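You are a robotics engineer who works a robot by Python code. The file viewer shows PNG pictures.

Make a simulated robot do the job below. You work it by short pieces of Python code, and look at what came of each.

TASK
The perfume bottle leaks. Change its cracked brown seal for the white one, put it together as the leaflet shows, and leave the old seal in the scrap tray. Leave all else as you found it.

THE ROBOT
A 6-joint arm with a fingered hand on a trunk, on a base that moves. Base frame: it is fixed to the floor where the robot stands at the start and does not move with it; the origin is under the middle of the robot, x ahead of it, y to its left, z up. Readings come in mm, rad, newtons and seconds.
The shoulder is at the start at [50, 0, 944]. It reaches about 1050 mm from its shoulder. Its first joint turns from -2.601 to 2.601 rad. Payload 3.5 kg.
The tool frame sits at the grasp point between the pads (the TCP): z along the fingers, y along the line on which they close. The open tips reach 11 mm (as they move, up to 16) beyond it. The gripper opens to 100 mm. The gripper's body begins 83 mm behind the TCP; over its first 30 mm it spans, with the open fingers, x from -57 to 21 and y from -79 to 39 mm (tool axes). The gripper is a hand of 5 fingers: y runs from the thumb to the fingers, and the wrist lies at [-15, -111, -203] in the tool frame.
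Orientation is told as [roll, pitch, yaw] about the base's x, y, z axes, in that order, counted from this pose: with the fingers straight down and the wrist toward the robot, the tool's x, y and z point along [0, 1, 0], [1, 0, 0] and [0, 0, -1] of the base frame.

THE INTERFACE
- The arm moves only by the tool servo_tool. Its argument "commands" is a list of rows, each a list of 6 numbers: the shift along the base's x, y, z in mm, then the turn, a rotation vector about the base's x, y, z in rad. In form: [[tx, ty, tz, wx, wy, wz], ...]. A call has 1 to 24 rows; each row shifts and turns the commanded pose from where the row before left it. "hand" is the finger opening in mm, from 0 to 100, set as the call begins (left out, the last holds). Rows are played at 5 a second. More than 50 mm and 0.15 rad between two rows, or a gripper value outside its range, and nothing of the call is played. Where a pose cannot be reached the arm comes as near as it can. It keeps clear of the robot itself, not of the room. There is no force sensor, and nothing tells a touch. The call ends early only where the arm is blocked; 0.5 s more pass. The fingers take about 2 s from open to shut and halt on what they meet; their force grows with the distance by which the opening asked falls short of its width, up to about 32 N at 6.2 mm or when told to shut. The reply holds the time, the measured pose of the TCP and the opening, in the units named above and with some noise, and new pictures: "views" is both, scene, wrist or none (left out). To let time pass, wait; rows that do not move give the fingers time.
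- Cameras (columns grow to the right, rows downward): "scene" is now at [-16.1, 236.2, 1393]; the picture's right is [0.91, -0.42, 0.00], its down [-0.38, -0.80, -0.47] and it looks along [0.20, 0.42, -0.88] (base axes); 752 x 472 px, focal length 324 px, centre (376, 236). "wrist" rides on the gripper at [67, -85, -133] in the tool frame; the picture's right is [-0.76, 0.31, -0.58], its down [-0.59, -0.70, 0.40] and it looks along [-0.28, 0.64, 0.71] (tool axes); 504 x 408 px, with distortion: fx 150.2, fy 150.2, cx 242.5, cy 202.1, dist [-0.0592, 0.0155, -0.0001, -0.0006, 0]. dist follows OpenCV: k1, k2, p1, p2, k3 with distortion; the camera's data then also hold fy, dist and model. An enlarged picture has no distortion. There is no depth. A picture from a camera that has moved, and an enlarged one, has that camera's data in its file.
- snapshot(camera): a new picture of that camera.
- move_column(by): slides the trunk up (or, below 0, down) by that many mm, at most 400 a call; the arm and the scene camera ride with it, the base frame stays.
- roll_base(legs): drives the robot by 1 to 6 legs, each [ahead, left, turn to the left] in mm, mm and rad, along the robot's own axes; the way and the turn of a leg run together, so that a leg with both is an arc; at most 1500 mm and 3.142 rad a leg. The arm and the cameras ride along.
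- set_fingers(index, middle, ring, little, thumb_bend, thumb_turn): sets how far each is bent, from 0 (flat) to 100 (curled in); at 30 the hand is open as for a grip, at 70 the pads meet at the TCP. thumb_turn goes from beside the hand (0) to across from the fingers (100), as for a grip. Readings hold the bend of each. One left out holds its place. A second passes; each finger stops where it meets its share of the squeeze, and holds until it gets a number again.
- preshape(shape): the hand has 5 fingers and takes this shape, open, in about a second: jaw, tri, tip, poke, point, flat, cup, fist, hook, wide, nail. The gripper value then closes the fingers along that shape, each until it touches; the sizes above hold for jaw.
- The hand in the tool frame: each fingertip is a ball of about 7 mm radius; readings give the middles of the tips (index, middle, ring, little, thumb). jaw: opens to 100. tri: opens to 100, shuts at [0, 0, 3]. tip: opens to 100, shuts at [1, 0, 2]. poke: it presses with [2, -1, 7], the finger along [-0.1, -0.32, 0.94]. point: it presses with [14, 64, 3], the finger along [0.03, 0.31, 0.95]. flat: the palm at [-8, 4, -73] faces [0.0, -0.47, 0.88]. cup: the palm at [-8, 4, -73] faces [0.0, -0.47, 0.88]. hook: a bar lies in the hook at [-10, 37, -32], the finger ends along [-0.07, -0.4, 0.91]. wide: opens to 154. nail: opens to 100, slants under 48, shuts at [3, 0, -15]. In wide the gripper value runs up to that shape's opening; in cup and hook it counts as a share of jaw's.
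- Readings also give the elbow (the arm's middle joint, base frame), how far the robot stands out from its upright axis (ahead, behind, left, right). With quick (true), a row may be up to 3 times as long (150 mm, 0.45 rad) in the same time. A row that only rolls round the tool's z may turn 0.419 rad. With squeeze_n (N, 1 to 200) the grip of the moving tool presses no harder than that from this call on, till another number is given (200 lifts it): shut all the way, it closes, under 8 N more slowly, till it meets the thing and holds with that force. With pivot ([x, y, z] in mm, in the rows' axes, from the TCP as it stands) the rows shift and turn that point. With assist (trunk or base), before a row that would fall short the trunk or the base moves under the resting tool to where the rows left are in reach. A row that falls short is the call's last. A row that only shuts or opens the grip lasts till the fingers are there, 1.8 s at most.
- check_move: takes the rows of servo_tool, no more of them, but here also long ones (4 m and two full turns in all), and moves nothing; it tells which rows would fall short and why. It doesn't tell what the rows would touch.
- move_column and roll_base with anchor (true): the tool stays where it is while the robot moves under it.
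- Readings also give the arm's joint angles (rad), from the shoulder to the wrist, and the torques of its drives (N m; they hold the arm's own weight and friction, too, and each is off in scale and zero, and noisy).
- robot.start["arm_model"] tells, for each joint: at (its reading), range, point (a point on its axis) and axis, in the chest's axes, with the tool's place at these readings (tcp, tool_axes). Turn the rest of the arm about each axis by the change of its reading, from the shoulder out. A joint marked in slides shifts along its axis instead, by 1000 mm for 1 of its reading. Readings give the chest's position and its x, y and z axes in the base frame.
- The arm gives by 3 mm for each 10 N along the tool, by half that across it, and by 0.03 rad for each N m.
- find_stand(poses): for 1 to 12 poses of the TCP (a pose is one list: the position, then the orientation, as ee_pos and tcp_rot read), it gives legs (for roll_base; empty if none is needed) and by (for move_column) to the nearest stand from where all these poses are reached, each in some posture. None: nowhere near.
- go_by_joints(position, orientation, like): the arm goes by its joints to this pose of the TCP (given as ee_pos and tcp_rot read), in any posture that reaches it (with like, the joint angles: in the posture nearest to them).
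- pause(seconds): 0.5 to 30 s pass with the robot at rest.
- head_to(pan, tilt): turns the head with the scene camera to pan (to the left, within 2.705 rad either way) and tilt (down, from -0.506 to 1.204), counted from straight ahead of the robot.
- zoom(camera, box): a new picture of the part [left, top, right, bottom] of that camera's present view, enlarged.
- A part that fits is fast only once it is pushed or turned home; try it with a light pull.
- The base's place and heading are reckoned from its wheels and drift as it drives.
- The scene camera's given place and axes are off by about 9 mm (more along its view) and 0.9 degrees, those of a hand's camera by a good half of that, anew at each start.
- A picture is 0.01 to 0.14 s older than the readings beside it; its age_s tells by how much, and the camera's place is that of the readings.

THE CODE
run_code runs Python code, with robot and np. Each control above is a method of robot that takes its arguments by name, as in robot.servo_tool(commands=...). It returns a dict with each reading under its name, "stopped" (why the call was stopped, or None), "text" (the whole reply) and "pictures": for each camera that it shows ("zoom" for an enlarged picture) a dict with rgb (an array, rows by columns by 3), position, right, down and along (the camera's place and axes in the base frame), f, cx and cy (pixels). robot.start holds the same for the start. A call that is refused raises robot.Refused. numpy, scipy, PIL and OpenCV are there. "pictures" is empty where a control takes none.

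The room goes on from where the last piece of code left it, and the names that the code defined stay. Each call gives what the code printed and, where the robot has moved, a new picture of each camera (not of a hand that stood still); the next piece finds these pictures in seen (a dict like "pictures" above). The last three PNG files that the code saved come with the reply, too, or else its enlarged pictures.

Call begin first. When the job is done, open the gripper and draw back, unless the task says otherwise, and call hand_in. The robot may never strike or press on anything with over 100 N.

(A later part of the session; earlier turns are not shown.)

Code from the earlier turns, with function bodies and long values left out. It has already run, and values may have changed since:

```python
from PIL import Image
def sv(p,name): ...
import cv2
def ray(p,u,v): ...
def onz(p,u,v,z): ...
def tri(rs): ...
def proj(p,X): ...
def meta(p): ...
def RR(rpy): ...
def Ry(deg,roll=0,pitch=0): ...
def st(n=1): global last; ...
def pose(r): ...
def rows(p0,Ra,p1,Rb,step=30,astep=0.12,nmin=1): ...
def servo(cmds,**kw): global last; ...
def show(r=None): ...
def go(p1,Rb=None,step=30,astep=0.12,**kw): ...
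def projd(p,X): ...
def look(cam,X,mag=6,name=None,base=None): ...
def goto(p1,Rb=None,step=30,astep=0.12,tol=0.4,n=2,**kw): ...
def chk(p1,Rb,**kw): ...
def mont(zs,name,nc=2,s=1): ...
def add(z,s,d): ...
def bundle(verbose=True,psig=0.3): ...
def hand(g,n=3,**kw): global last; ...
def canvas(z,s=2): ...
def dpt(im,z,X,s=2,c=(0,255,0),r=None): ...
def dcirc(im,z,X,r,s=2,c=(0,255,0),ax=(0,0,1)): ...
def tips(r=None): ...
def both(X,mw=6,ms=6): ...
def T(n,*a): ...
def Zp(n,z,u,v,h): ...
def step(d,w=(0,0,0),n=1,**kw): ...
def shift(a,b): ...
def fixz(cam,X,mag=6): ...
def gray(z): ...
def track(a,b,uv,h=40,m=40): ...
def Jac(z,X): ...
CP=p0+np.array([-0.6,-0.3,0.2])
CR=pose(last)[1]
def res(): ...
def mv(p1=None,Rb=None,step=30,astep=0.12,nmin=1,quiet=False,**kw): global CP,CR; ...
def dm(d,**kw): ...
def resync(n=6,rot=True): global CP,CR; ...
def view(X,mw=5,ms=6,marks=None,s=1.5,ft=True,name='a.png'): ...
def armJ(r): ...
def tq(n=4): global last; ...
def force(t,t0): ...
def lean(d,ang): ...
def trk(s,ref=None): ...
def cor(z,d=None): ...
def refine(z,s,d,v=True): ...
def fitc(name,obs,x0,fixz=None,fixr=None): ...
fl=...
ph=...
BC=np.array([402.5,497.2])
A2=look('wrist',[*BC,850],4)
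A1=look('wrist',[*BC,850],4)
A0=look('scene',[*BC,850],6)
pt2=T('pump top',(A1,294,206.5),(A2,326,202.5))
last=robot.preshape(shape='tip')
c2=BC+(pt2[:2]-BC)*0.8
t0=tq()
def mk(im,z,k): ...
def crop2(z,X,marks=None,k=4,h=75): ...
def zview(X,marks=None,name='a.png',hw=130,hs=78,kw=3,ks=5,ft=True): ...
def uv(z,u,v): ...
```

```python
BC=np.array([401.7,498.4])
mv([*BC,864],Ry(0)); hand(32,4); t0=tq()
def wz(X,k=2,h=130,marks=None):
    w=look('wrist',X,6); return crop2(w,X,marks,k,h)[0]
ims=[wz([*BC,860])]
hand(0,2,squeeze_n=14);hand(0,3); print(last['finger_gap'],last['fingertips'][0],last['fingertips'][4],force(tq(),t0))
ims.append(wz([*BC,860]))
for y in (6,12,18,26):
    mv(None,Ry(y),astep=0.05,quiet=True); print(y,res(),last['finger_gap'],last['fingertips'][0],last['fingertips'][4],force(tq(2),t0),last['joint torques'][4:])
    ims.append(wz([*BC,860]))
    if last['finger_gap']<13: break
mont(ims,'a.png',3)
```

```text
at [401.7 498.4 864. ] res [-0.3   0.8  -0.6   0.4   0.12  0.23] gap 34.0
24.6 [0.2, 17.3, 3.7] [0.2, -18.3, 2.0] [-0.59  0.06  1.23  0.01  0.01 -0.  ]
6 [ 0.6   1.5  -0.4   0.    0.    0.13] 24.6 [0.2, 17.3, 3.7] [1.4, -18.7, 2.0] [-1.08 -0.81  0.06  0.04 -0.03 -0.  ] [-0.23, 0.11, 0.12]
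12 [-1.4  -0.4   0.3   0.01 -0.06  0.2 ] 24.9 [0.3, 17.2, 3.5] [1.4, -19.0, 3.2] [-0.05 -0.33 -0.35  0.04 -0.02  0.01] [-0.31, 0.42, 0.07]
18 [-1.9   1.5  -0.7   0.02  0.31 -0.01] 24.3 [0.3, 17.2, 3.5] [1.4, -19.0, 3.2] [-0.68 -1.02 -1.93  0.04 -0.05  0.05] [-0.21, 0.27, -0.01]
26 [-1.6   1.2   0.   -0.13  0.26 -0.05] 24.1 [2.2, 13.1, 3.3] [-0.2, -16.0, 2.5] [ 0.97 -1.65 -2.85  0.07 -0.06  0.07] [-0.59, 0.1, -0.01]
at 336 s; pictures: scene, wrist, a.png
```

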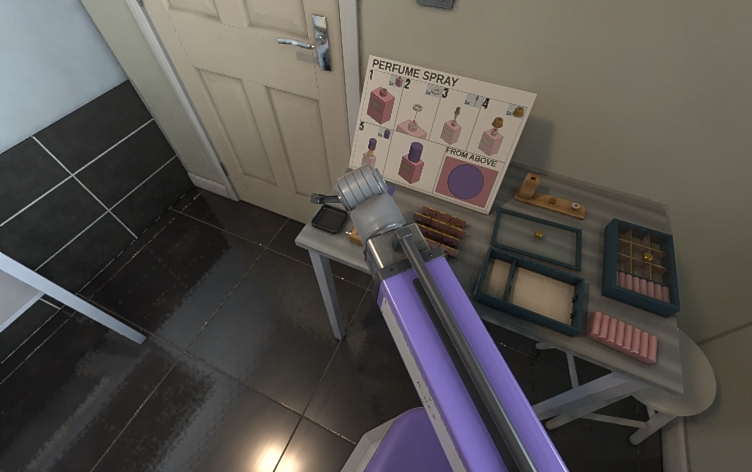

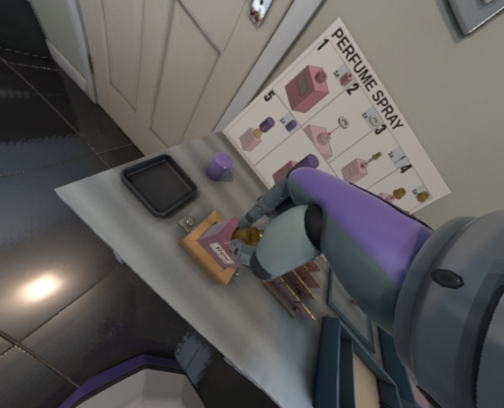

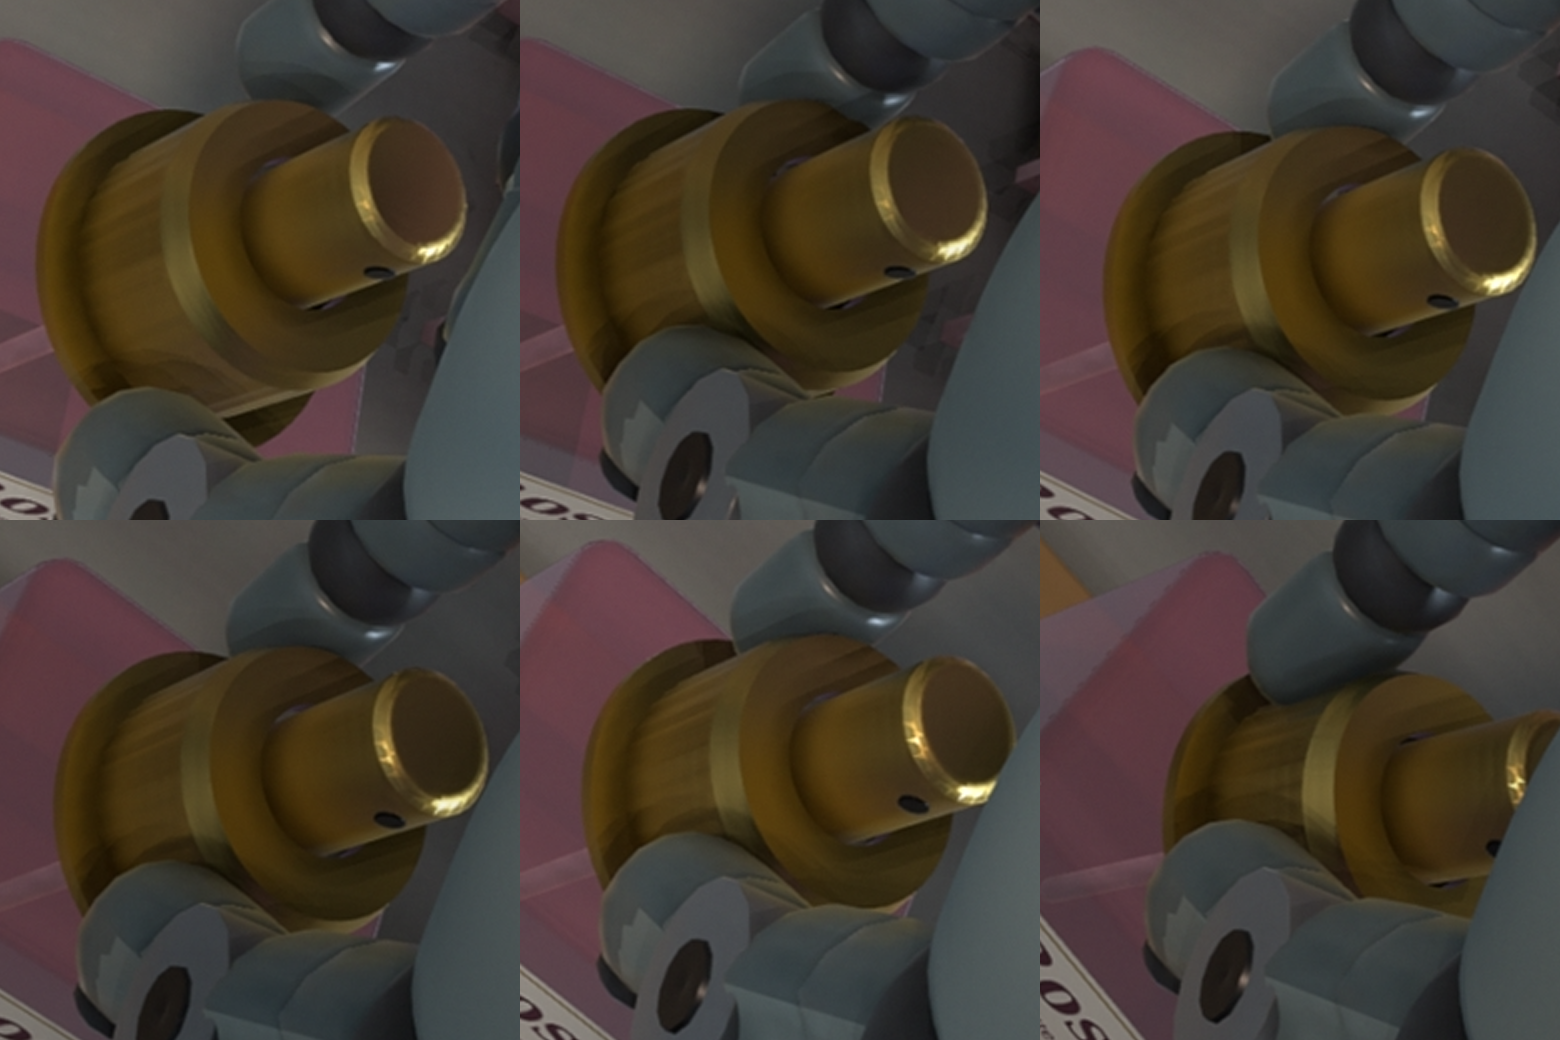

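```python
hand(34,4); hand(46,3); st()
def gold(z):
    h=cv2.cvtColor(np.asarray(z['rgb']).astype('uint8'),cv2.COLOR_RGB2HSV).astype(float)
    return np.clip((h[...,1]-110)/50,0,1)*((h[...,0]>13)&(h[...,0]<32))
def hullmask(q,circs,shape,ss=1):
    M=np.zeros(shape,'uint8'); t=np.linspace(0,2*np.pi,48,endpoint=False)
    for grp in circs:
        pts=[]
        for c,r in grp:
            X=np.array(c)+r*np.c_[np.cos(t),np.sin(t),0*t]; d=X-q['position']; zz=d@q['along']
            pts.append(np.c_[q['cx']+q['f']*(d@q['right'])/zz,q['cy']+q['f']*(d@q['down'])/zz]-0.5)
        h=cv2.convexHull((np.vstack(pts)*16).astype('int32')); cv2.fillConvexPoly(M,h,255,cv2.LINE_AA,4)
    return M/255.
def colmodel(x,y,dz=0,head=True,tilt=None):
    def c(h):
        k=1 if tilt is None else 1
        return (x,y,h+dz)
    m=[[(c(848),17.0),(c(850),17.0)],[(c(850),13.7),(c(866.5),13.7),(c(868),12.3)]]
    if head: m.append([(c(868),6.3),(c(882.5),6.3),(c(883.5),5.3)])
    return m
def findcol(z,xy0,dz=0,head=True):
    q=cor(z); G=gold(z); best=np.array(xy0,float)
    for stp,n in ((2,4),(0.6,3),(0.2,3)):
        c=[(float((hullmask(q,colmodel(best[0]+i*stp,best[1]+j*stp,dz,head),G.shape)*(G-0.15)).sum()),i,j) for i in range(-n,n+1) for j in range(-n,n+1)]
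        s,i,j=max(c); best=best+stp*np.array([i,j])
    return best
def intool(X,r=None):
    p,R=pose(r or last); return R.T@(np.array(X)-p)
def colpos(dz=0,head=True,k=2):
    w=look('wrist',[*CP[:2],CP[2]-4],6); xy=findcol(w,CP[:2],dz,head)
    def m(im,z,k):
        dcirc(im,z,[*xy,849.3+dz],17.1,k); dcirc(im,z,[*xy,883.2+dz if head else 867.6+dz],6.2 if head else 12.5,k)
    return xy,intool([*xy,864+dz]),crop2(w,[*CP[:2],CP[2]-4],m,k,130)[0]
xy,tl,im=colpos(); print(xy,tl); Image.fromarray(im).save('a.png')
```

```text
[402.1 498.8] [-0.17  1.03  0.09]
at 344 s; pictures: scene, wrist, a.png
```

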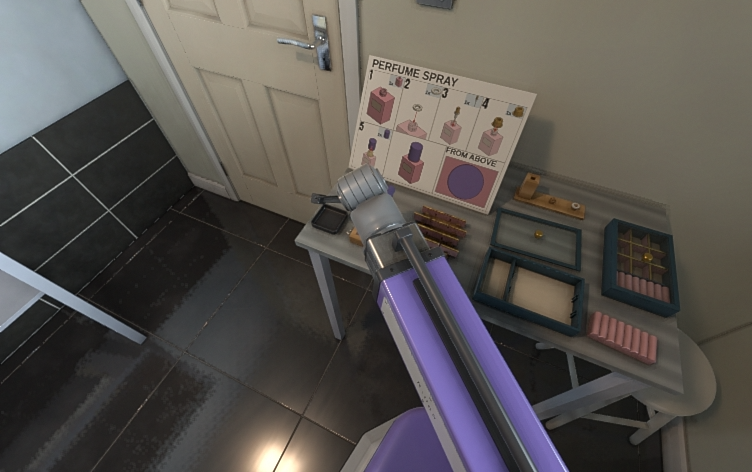

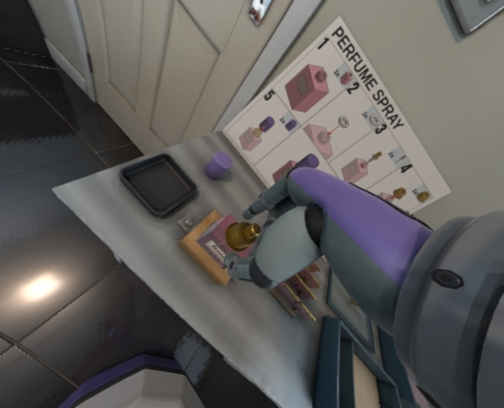

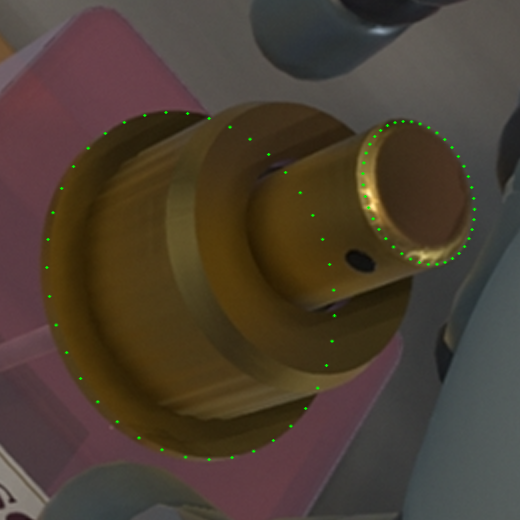

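```python
BC=np.array([402.2,498.6])
def at(y,z=864,ox=0,oy=0,**kw):
    R=Ry(y); return mv(np.r_[BC,z]-R[:,0]*ox-R[:,1]*oy,R,**kw)
at(10,ox=1); hand(32,4); t0=tq(8); print(t0)
xy,tl,im=colpos(); print(xy,tl); ims=[im]
hand(0,2,squeeze_n=200);hand(0,3); print(last['finger_gap'],last['fingertips'][0],last['fingertips'][4],force(tq(),t0))
xy,tl,im=colpos(); print(xy,tl); ims.append(im)
for y in range(14,42,4):
    at(y,ox=1,quiet=True); t=tq(4); xy,tl,im=colpos(); ims.append(im)
    print(y,xy,tl,last['finger_gap'],last['fingertips'][0],last['fingertips'][4],t[4:])
    if abs(tl[0])>3.5: break
mont(ims,'a.png',3)
```

```text
at [402.37 497.62 864.  ] res [-2.07  0.68 -1.2   0.05  0.07  0.37] gap 51.7
[-2.65 20.85  0.27  3.9  -0.26  0.61  0.13]
[402.77 498.42] [-0.34  2.45 -1.2 ]
23.3 [-0.3, 16.5, 2.8] [0.5, -18.2, 2.5] [-0.   -0.76  0.6   0.02  0.02  0.03]
[401.97 496.62] [-2.06  1.32 -1.4 ]
14 [403.64 498.43] [-0.75  2.74 -1.4 ] 23.4 [-0.3, 16.5, 2.8] [0.4, -17.8, 1.6] [-0.36  0.65  0.12]
18 [403.11 496.85] [-1.21  1.62 -0.2 ] 19.0 [1.4, 16.0, 1.9] [0.9, -17.2, 2.1] [-0.46  0.62  0.06]
22 [405.17 497.27] [-3.19  3.53 -0.62] 19.0 [1.4, 16.0, 1.9] [2.4, -16.5, 1.4] [-0.31  0.54  0.04]
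26 [404.04 496.3 ] [-3.09  1.11  0.09] 19.1 [1.4, 16.0, 1.9] [2.4, -16.5, 1.4] [-0.32  0.51 -0.03]
30 [409.7  490.13] [-15.54   3.98   1.28] 0.0 [2.8, 1.8, -0.1] [3.0, -5.9, 1.4] [-2.77 -1.68 -0.33]
at 364 s; pictures: scene, wrist, a.png
```

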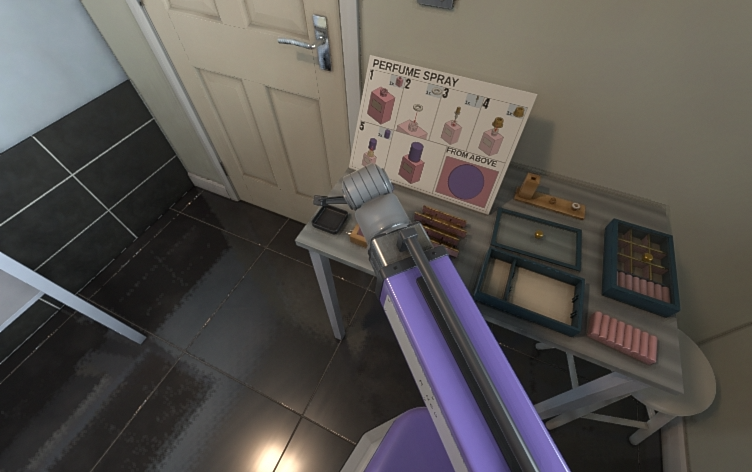

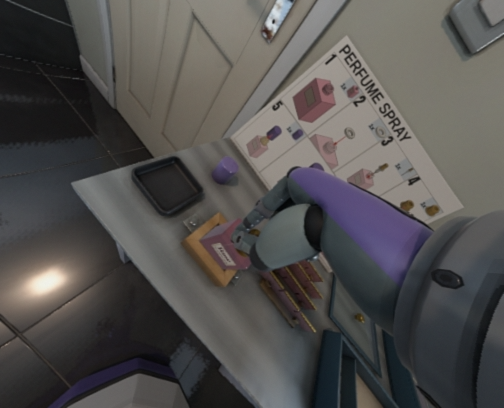

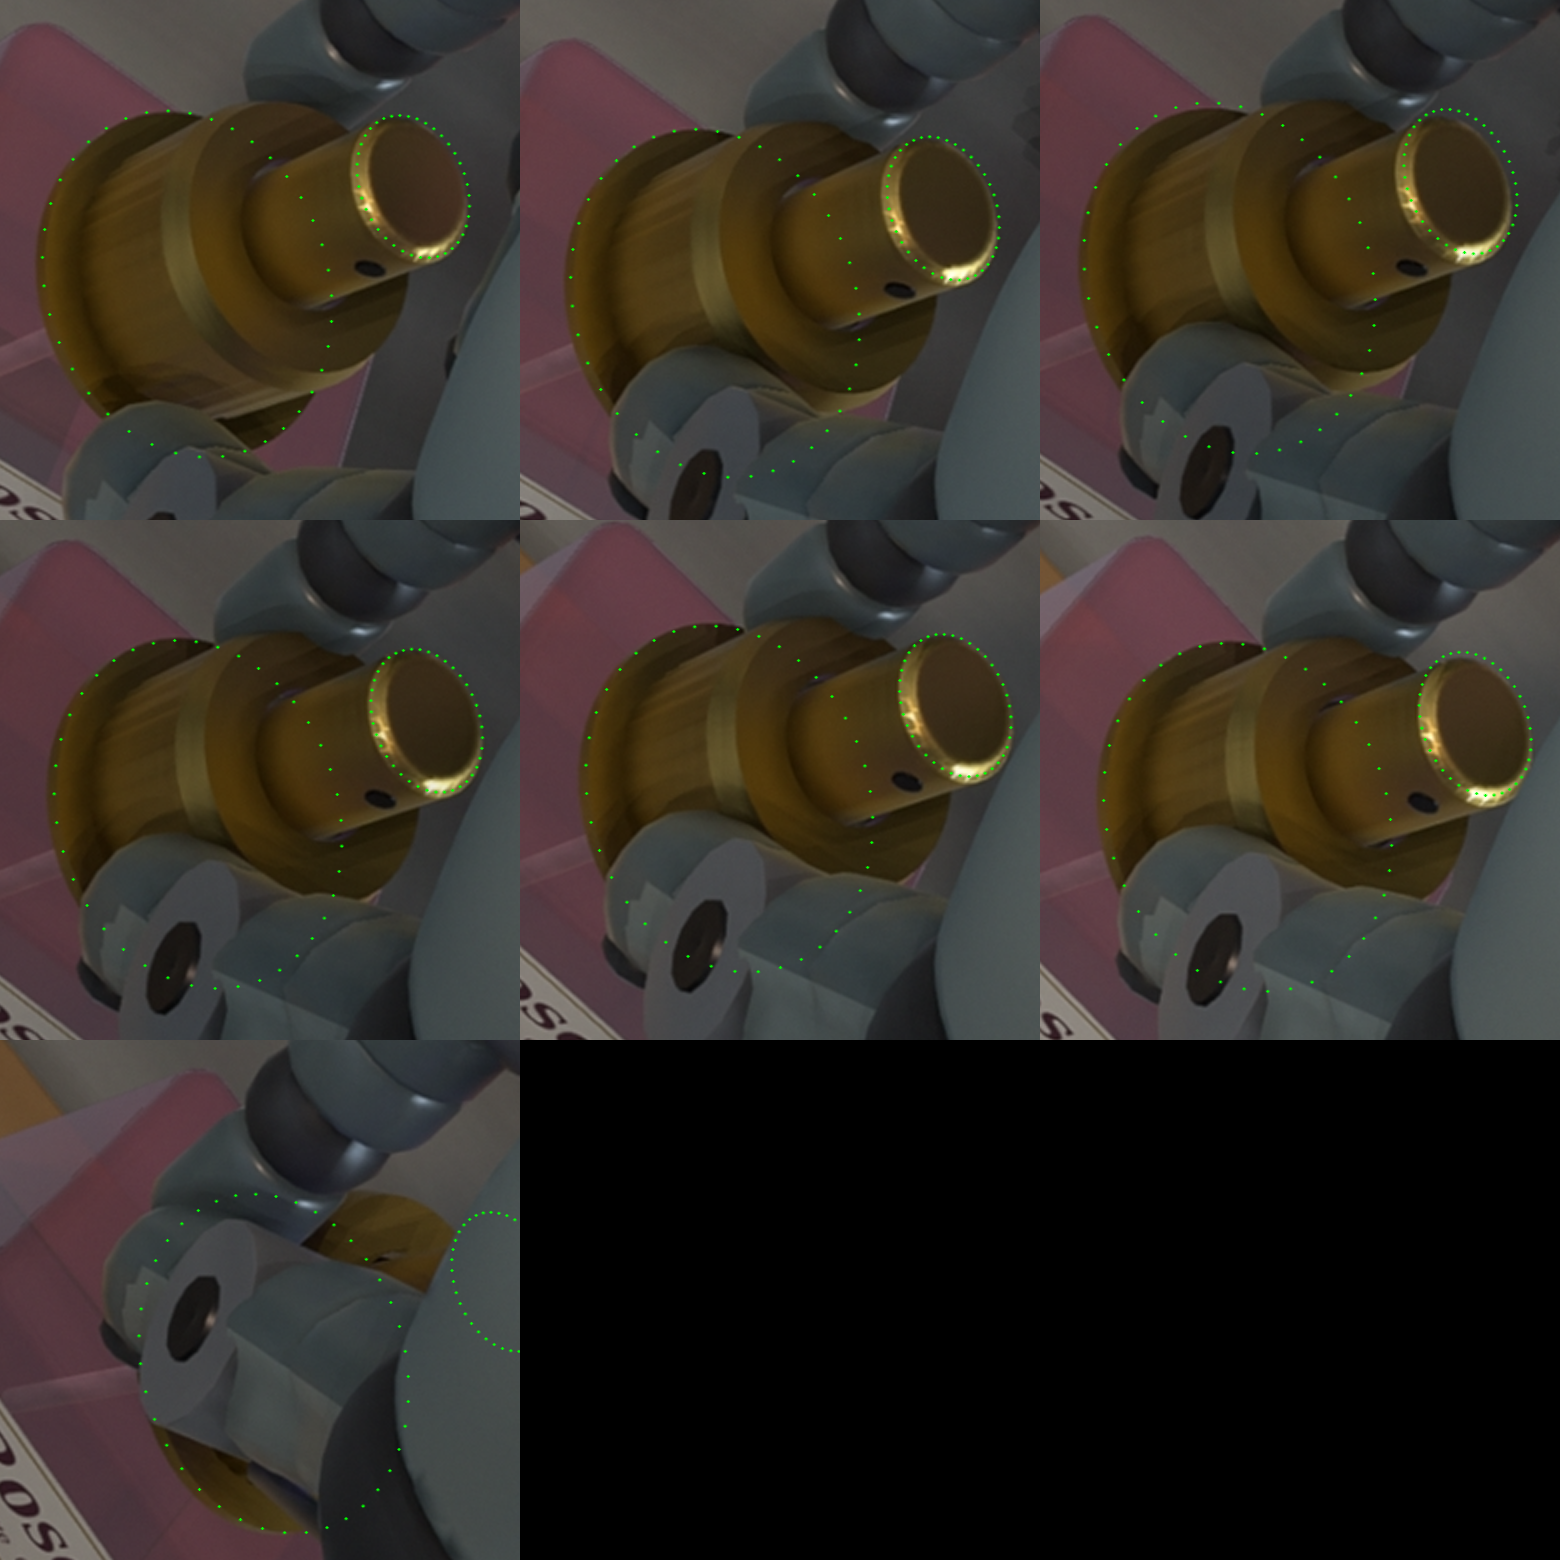

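```python
hand(20,3); hand(50,6); st()
xy,tl,im=colpos(); print(xy,tl,res()); Image.fromarray(im).save('a.png')
```

```text
[403.5  498.53] [-0.85  1.12 -0.71] [-0.6   0.97 -0.7  -0.04  0.31  0.31]
at 370 s; pictures: scene, wrist, a.png
```

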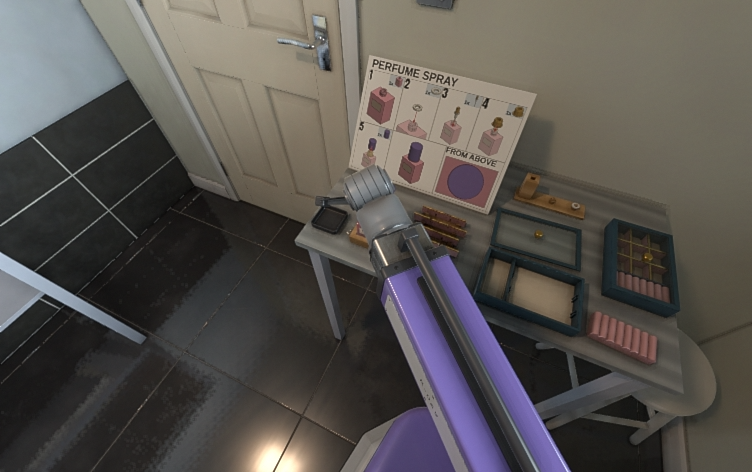

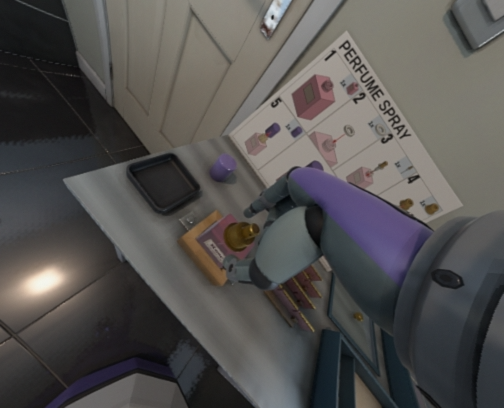

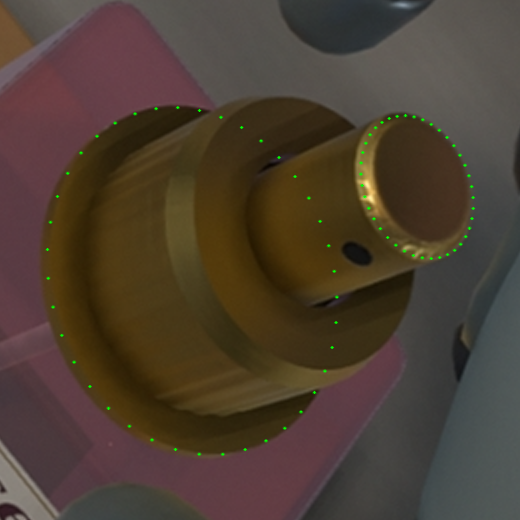

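```python
mts=[]
for i in range(3):
    st(); b=robot.snapshot(camera='wrist')['pictures']['wrist']; p,R=pose(last)
    mts.append((R.T@(b['position']-p),R.T@np.array([b['right'],b['down'],b['along']]).T))
MT=np.mean([m[0] for m in mts],0); MR=np.mean([m[1] for m in mts],0); print(MT,MR)
def cmdcam(z):
    z['position']=CP+CR@MT; z['right'],z['down'],z['along']=(CR@MR).T; return z
def wlook(X,mag=6):
    b=cmdcam(dict(robot.snapshot(camera='wrist')['pictures']['wrist']))
    return cmdcam(look('wrist',X,mag,base=b))
def colpos(dz=0,head=True,k=2):
    w=wlook([*CP[:2],CP[2]-4]); xy=findcol(w,CP[:2],dz,head)
    def m(im,z,k):
        dcirc(im,z,[*xy,849.3+dz],17.1,k); dcirc(im,z,[*xy,883.2+dz if head else 867.6+dz],6.2 if head else 12.5,k)
        for i in (0,4): dpt(im,z,CP+CR@np.array(last['fingertips'][i]),k,(0,255,255),r=7)
    return xy,(CR.T@(np.r_[xy,CP[2]]-CP))[:2],crop2(w,[*CP[:2],CP[2]-4],m,k,150)[0]
def centre(ox=0,oy=-0.3,n=3,dz=0,head=True):
    for i in range(n):
        xy,tl,im=colpos(dz,head); print('collar',xy,tl)
        e=tl-[ox,oy]
        if np.abs(e).max()<0.45: break
        dm(CR[:,0]*e[0]+CR[:,1]*e[1],quiet=True)
    return xy,tl,im
at(5); hand(32,5)
xy,tl,im=centre(1.5,0,4); ims=[im]; t0=tq(6)
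hand(0,2,squeeze_n=200);hand(0,2); print(last['finger_gap'],last['fingertips'][0],last['fingertips'][4])
xy,tl,im=colpos(); print(xy,tl); ims.append(im)
mont(ims,'a.png',3)
```

```text
[  67.47  -84.52 -133.64] [[-0.76 -0.59 -0.28]
 [ 0.31 -0.7   0.64]
 [-0.58  0.4   0.71]]
at [402.2 498.6 864. ] res [-0.2   0.6   0.7  -0.01  0.11  0.1 ] gap 53.3
collar [404.  497.4] [-1.35  1.69]
collar [404.73 496.31] [0.35 0.63]
collar [404.86 497.01] [2.19 0.19]
collar [404.59 497.12] [ 1.63 -0.26]
20.2 [0.8, 15.6, 2.9] [1.1, -18.7, 2.6]
[406.19 496.92] [1.29 1.32]
at 380 s; pictures: scene, wrist, a.png
```

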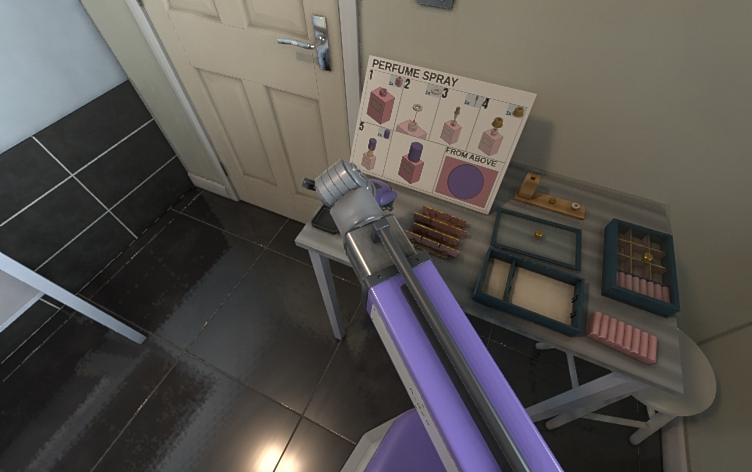

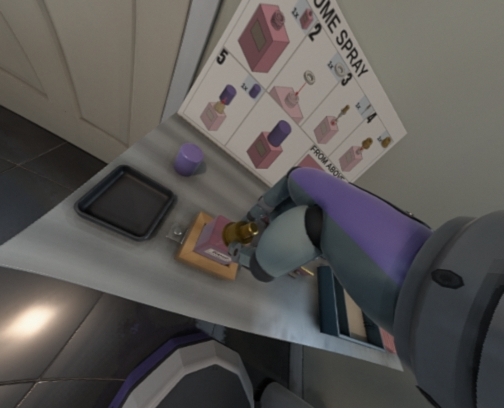

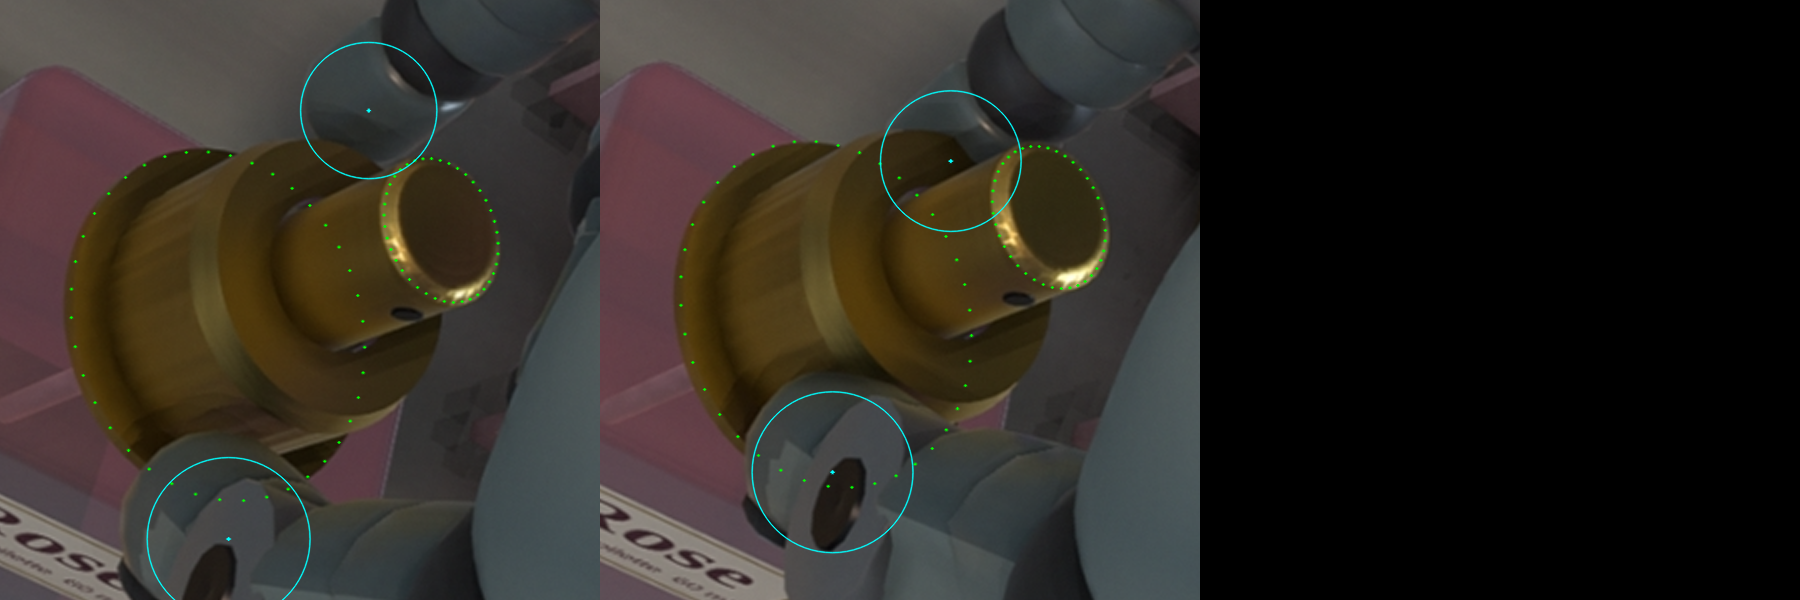

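```python
BC=np.array([403.2,497.6])
at(33,ox=1.3,oy=0.8,astep=0.125); t=np.array(last['joint torques'])
xy,tl,im=colpos(); print(xy,tl,last['finger_gap'],last['fingertips'][0],last['fingertips'][4],t,t0)
Image.fromarray(im).save('a.png')
if last['finger_gap']<12: hand(45,5); print('opened')
```

```text
at [403.24 496.07 864.  ] res [0.16 1.13 0.5  0.03 0.16 0.12] gap 20.8
[403.44 499.67] [2.91 2.13] 20.8 [-0.4, 16.1, 2.2] [2.6, -18.0, 2.2] [-3.09 20.36  0.05  3.7   0.19  0.9   0.03] [-2.29 20.77  0.46  3.66 -0.32  0.54  0.13]
at 381 s; pictures: scene, wrist, a.png
```

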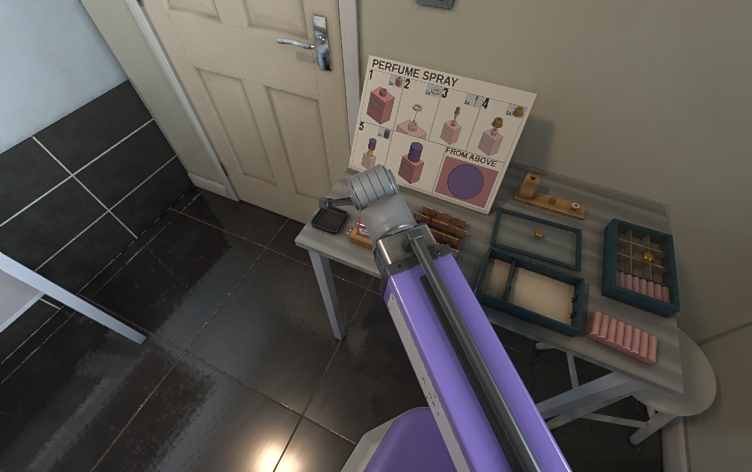

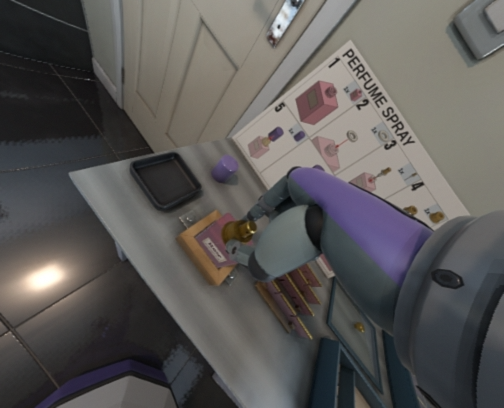

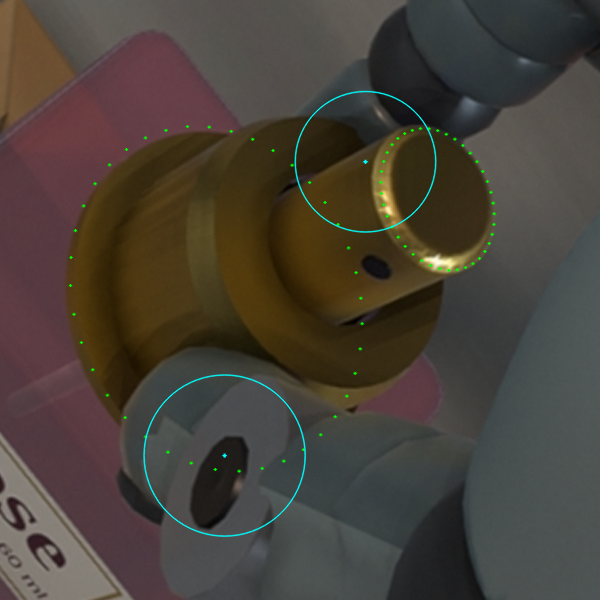

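```python
ims=[]
for y in (48,63,78):
    at(y,ox=1.3,oy=0.8,astep=0.135,quiet=True); t=np.array(last['joint torques'])
    xy,tl,im=colpos(); print(y,xy,tl,last['finger_gap'],last['fingertips'][0],last['fingertips'][4],t); ims.append(im)
    if last['finger_gap']<14 or abs(tl[0]-1)>3.5: hand(45,5); print('opened'); break
mont(ims,'a.png',3)
```

```text
48 [405.23 497.34] [-0.39  1.96] 20.4 [1.0, 16.1, 2.7] [-4.4, -17.5, 1.1] [-1.86 20.46  0.4   3.46 -0.14  0.98  0.03]
63 [405.6 497.7] [-0.79  1.97] 20.7 [1.0, 16.1, 2.7] [-4.0, -17.1, 2.1] [-1.31 20.67  0.96  4.34  0.36  0.74  0.03]
78 [402.51 498.75] [2.22 1.78] 20.2 [-0.1, 15.8, 3.3] [2.6, -18.3, 2.0] [-2.84 21.    0.93  2.91  0.75  0.7   0.13]
at 384 s; pictures: scene, wrist, a.png
```

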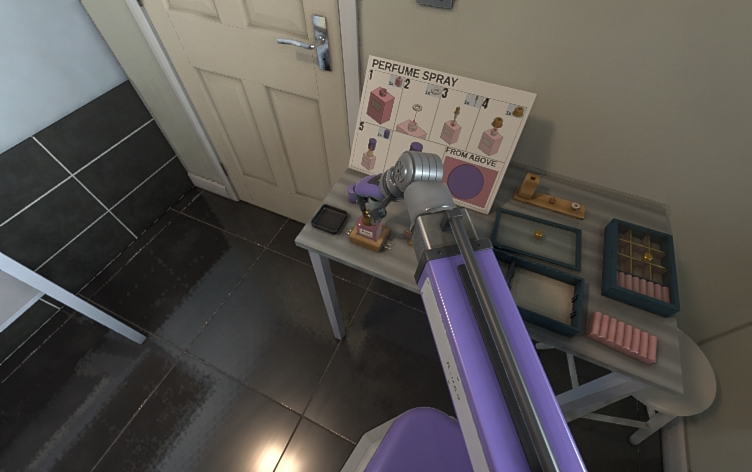

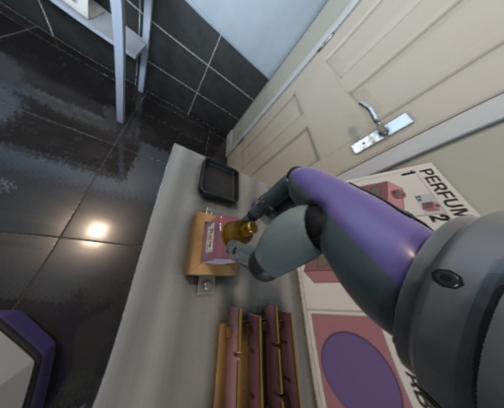

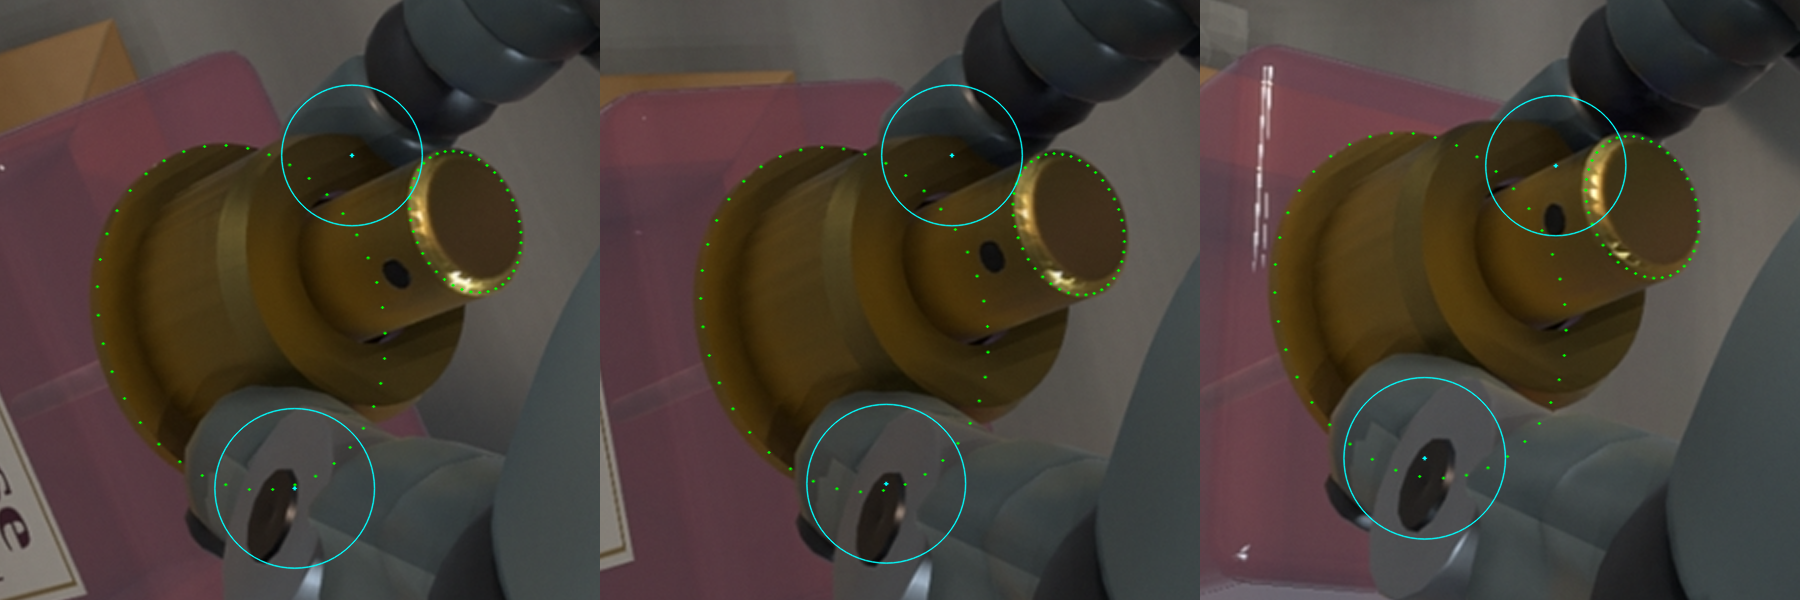

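```python
hand(0,2,squeeze_n=10)
ims=[]
for y in (93,108):
    at(y,ox=1.0,oy=0.8,astep=0.135,quiet=True); t=tq(4)
    xy,tl,im=colpos(); print(y,xy,tl,last['finger_gap'],last['fingertips'][0],last['fingertips'][4],t); ims.append(im)
mont(ims,'a.png',2)
fs=fixz('scene',[402.3,498,865]); sref=fs()
def trk(s,ref=None):
    ref=ref or sref
    return {n:np.round(track(ref,s,uv,h,20),1).tolist() for n,uv,h in (('label',(360,325),22),('head',(376,200),14),('flange',(365,272),14))}
dm([0,0,3],step=1.5); s=fs(); print(trk(s),tq(4))
mont([sref['rgb'][130:400,250:500],s['rgb'][130:400,250:500]],'b.png',2,3)
```

```text
93 [402.44 497.85] [1.75 1.09] 22.6 [0.2, 16.1, 2.8] [1.6, -19.9, 2.8] [-1.88 21.3   0.26  3.73  0.56  0.56  0.09]
108 [403.   498.15] [1.02 1.38] 22.4 [0.0, 17.3, 2.8] [-0.6, -18.7, 3.0] [-1.17 20.59  0.57  4.25  0.32  0.4   0.04]
at [404.4  497.15 867.  ] res [ 1.6  -0.35 -1.7  -0.22  0.29  0.29] gap 22.4
{'label': [0.7, -0.0], 'head': [1.6, 0.1], 'flange': [1.2, -0.1]} [-2.27 23.66  0.4   4.    0.94  0.35  0.08]
at 391 s; pictures: scene, wrist, a.png, b.png
```

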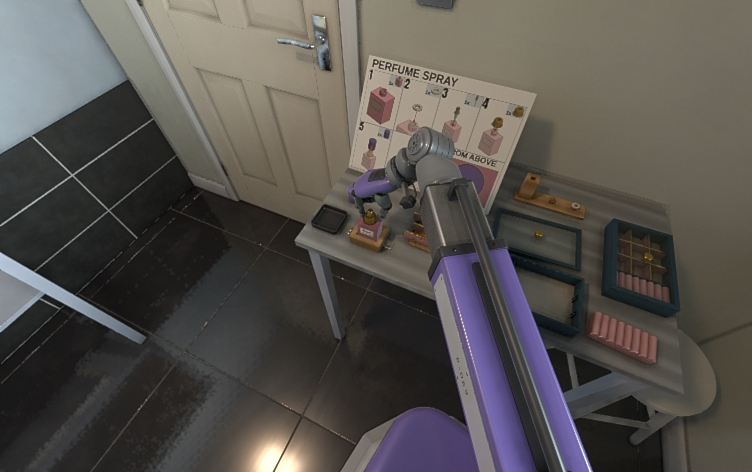

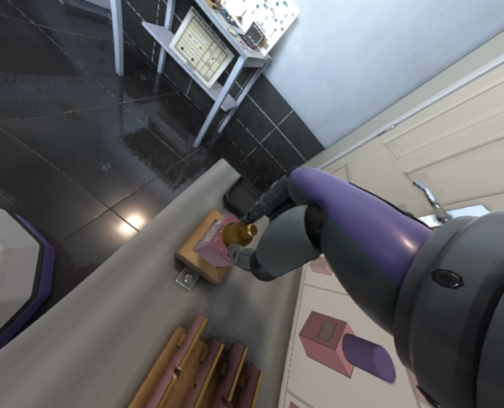

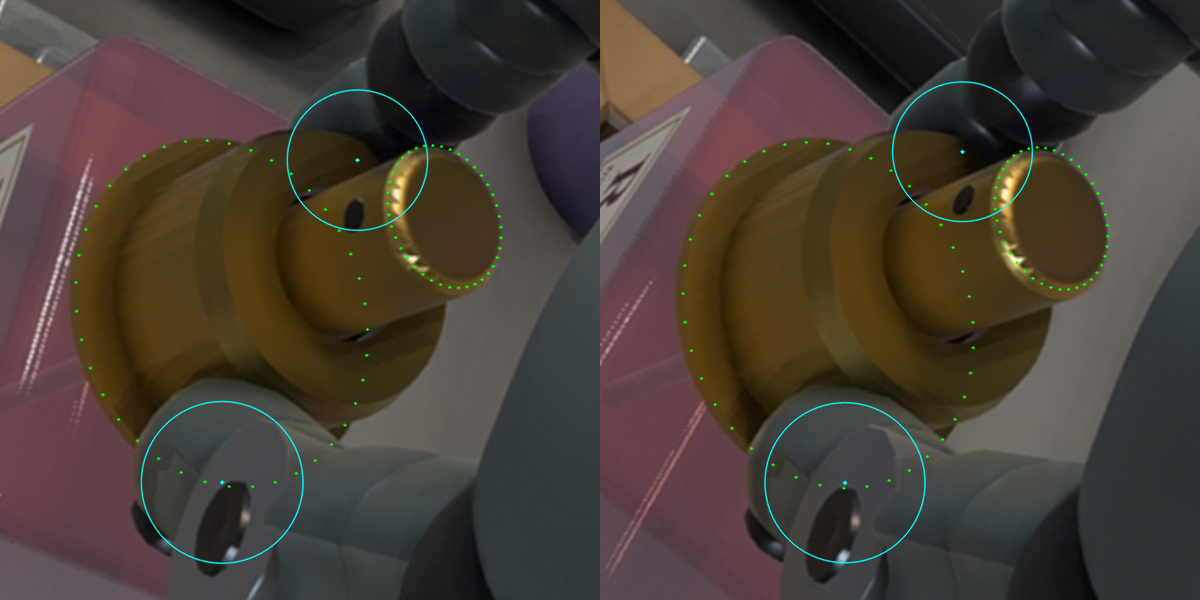

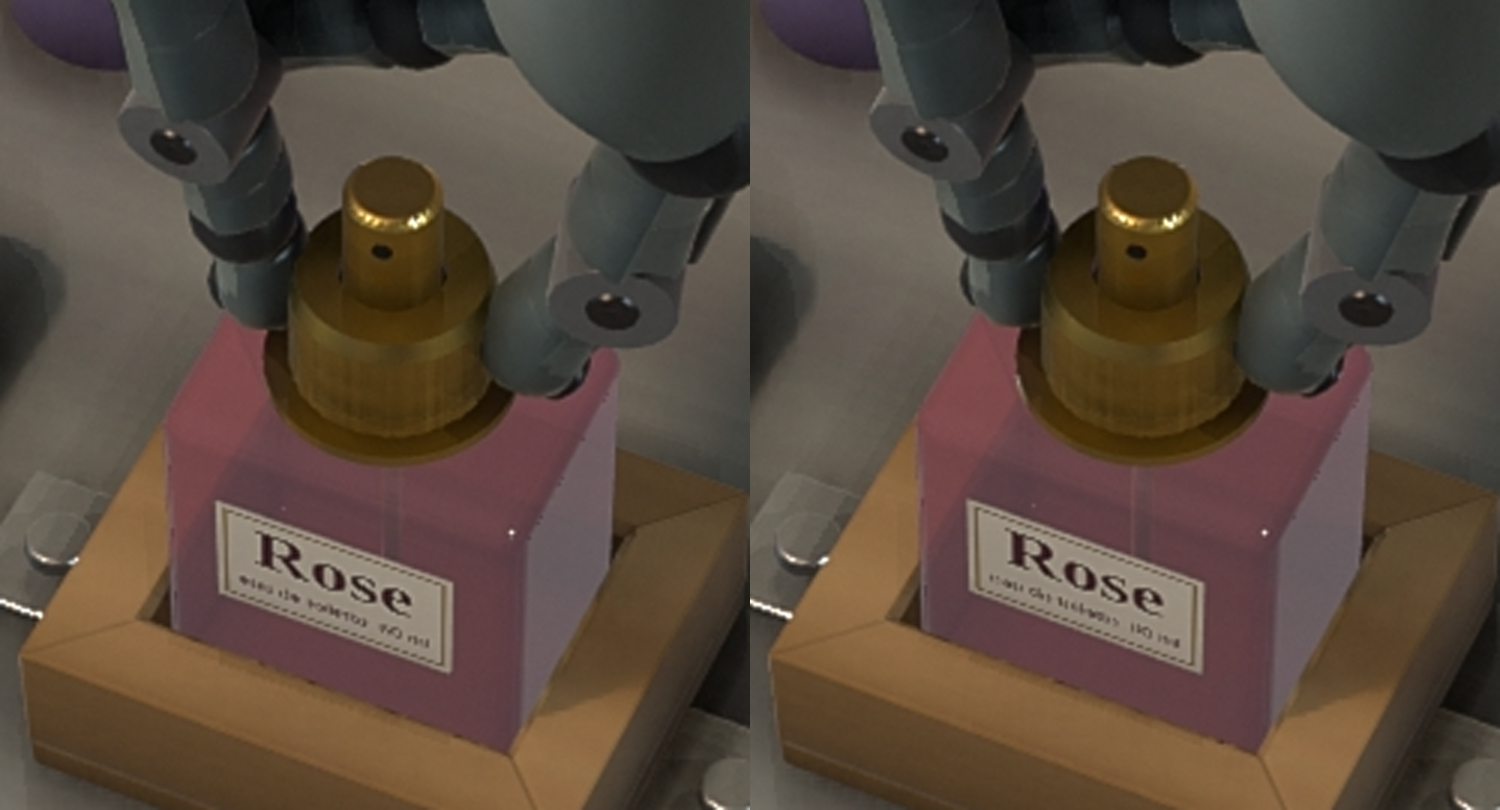

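```python
def colmodel(x,y,dz=0,head=True):
    c=lambda h:(x,y,h+dz); m=[[(c(848),17.0),(c(850),17.0)],[(c(850),13.7),(c(866.5),13.7),(c(868),12.3)]]
    if head: m.append([((x,y,868),6.3),((x,y,882.5),6.3),((x,y,883.5),5.3)])
    return m
def colpos(dz=0,head=True,k=2):
    w=wlook([*CP[:2],CP[2]-4]); xy=findcol(w,CP[:2],dz,head)
    def m(im,z,k):
        dcirc(im,z,[*xy,849.3+dz],17.1,k); dcirc(im,z,[*xy,883.2 if head else 867.6+dz],6.2 if head else 12.5,k)
    return xy,(CR.T@(np.r_[xy,CP[2]]-CP))[:2],crop2(w,[*CP[:2],CP[2]-4],m,k,130)[0]
TURN=70
def stroke(y0,y1,z0,z1,sq=10,ox=0.8,oy=0.3,seg=35):
    hand(34,3); hand(42,2)
    at(y0,z0,ox,oy,quiet=True); hand(33,3)
    xy,tl,im=centre(ox,oy,3,dz=z0-864); ims=[im]; c0=CP+CR[:,0]*ox+CR[:,1]*oy
    hand(0,2,squeeze_n=sq);hand(0,1); print('grip',last['finger_gap'],last['fingertips'][0],last['fingertips'][4])
    n=int(np.ceil(abs(y1-y0)/seg))
    for i in range(1,n+1):
        y=y0+(y1-y0)*i/n; z=z0+(z1-z0)*i/n
        at(y,z,ox,oy,astep=0.135,quiet=True); t=np.array(last['joint torques'])
        xy,tl,im=colpos(z-864); print(round(y),xy,tl,last['finger_gap'],last['fingertips'][0],last['fingertips'][4],t); ims.append(im)
        if last['finger_gap']<15 or abs(tl[0]-ox)>3.5: hand(45,5); print('opened'); break
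    mont(ims,'a.png',3); return y
def lifttest(d=4):
    global sref
    sref=fs(); t0=tq(3); dm([0,0,d],step=1.5,quiet=True); s=fs(); print(trk(s),force(tq(3),t0))
    mont([sref['rgb'][130:400,250:500],s['rgb'][130:400,250:500]],'b.png',2,3)
dm([0,0,-2.5],quiet=True)
BC=np.array([402.8,497.9])
y=stroke(-25,105,864.5,865.3); TURN+=y+25
lifttest()
```

```text
collar [403.99 496.1 ] [-0.33  2.14]
collar [404.78 494.5 ] [-0.31  1.69]
collar [403.77 496.11] [ 1.82 -1.29]
grip 23.2 [-0.3, 16.4, 2.9] [0.0, -19.2, 2.3]
8 [403.61 497.67] [0.46 1.07] 22.9 [-0.3, 16.4, 2.9] [1.8, -19.5, 2.3] [-3.18 19.79  0.43  4.76  0.18  0.69  0.12]
40 [403.48 498.09] [0.51 0.95] 22.9 [-0.3, 16.4, 2.9] [-0.2, -19.2, 2.3] [-1.56 18.57  0.96  5.11  0.    0.92  0.08]
72 [403.07 498.37] [0.68 0.83] 22.9 [-0.3, 16.4, 2.9] [-0.2, -19.2, 2.3] [-1.3  19.8   0.09  4.09  0.36  0.71  0.03]
105 [402.45 498.82] [0.9  1.28] 22.9 [-0.3, 16.4, 2.9] [0.5, -19.6, 1.1] [-1.3  19.28  0.35  4.59  0.24  0.44  0.08]
{'label': [0.8, -3.1], 'head': [2.7, -4.7], 'flange': [2.0, -3.9]} [-1.07  0.55  5.63 -0.01 -0.02 -0.  ]
at 413 s; pictures: scene, wrist, a.png, b.png
```

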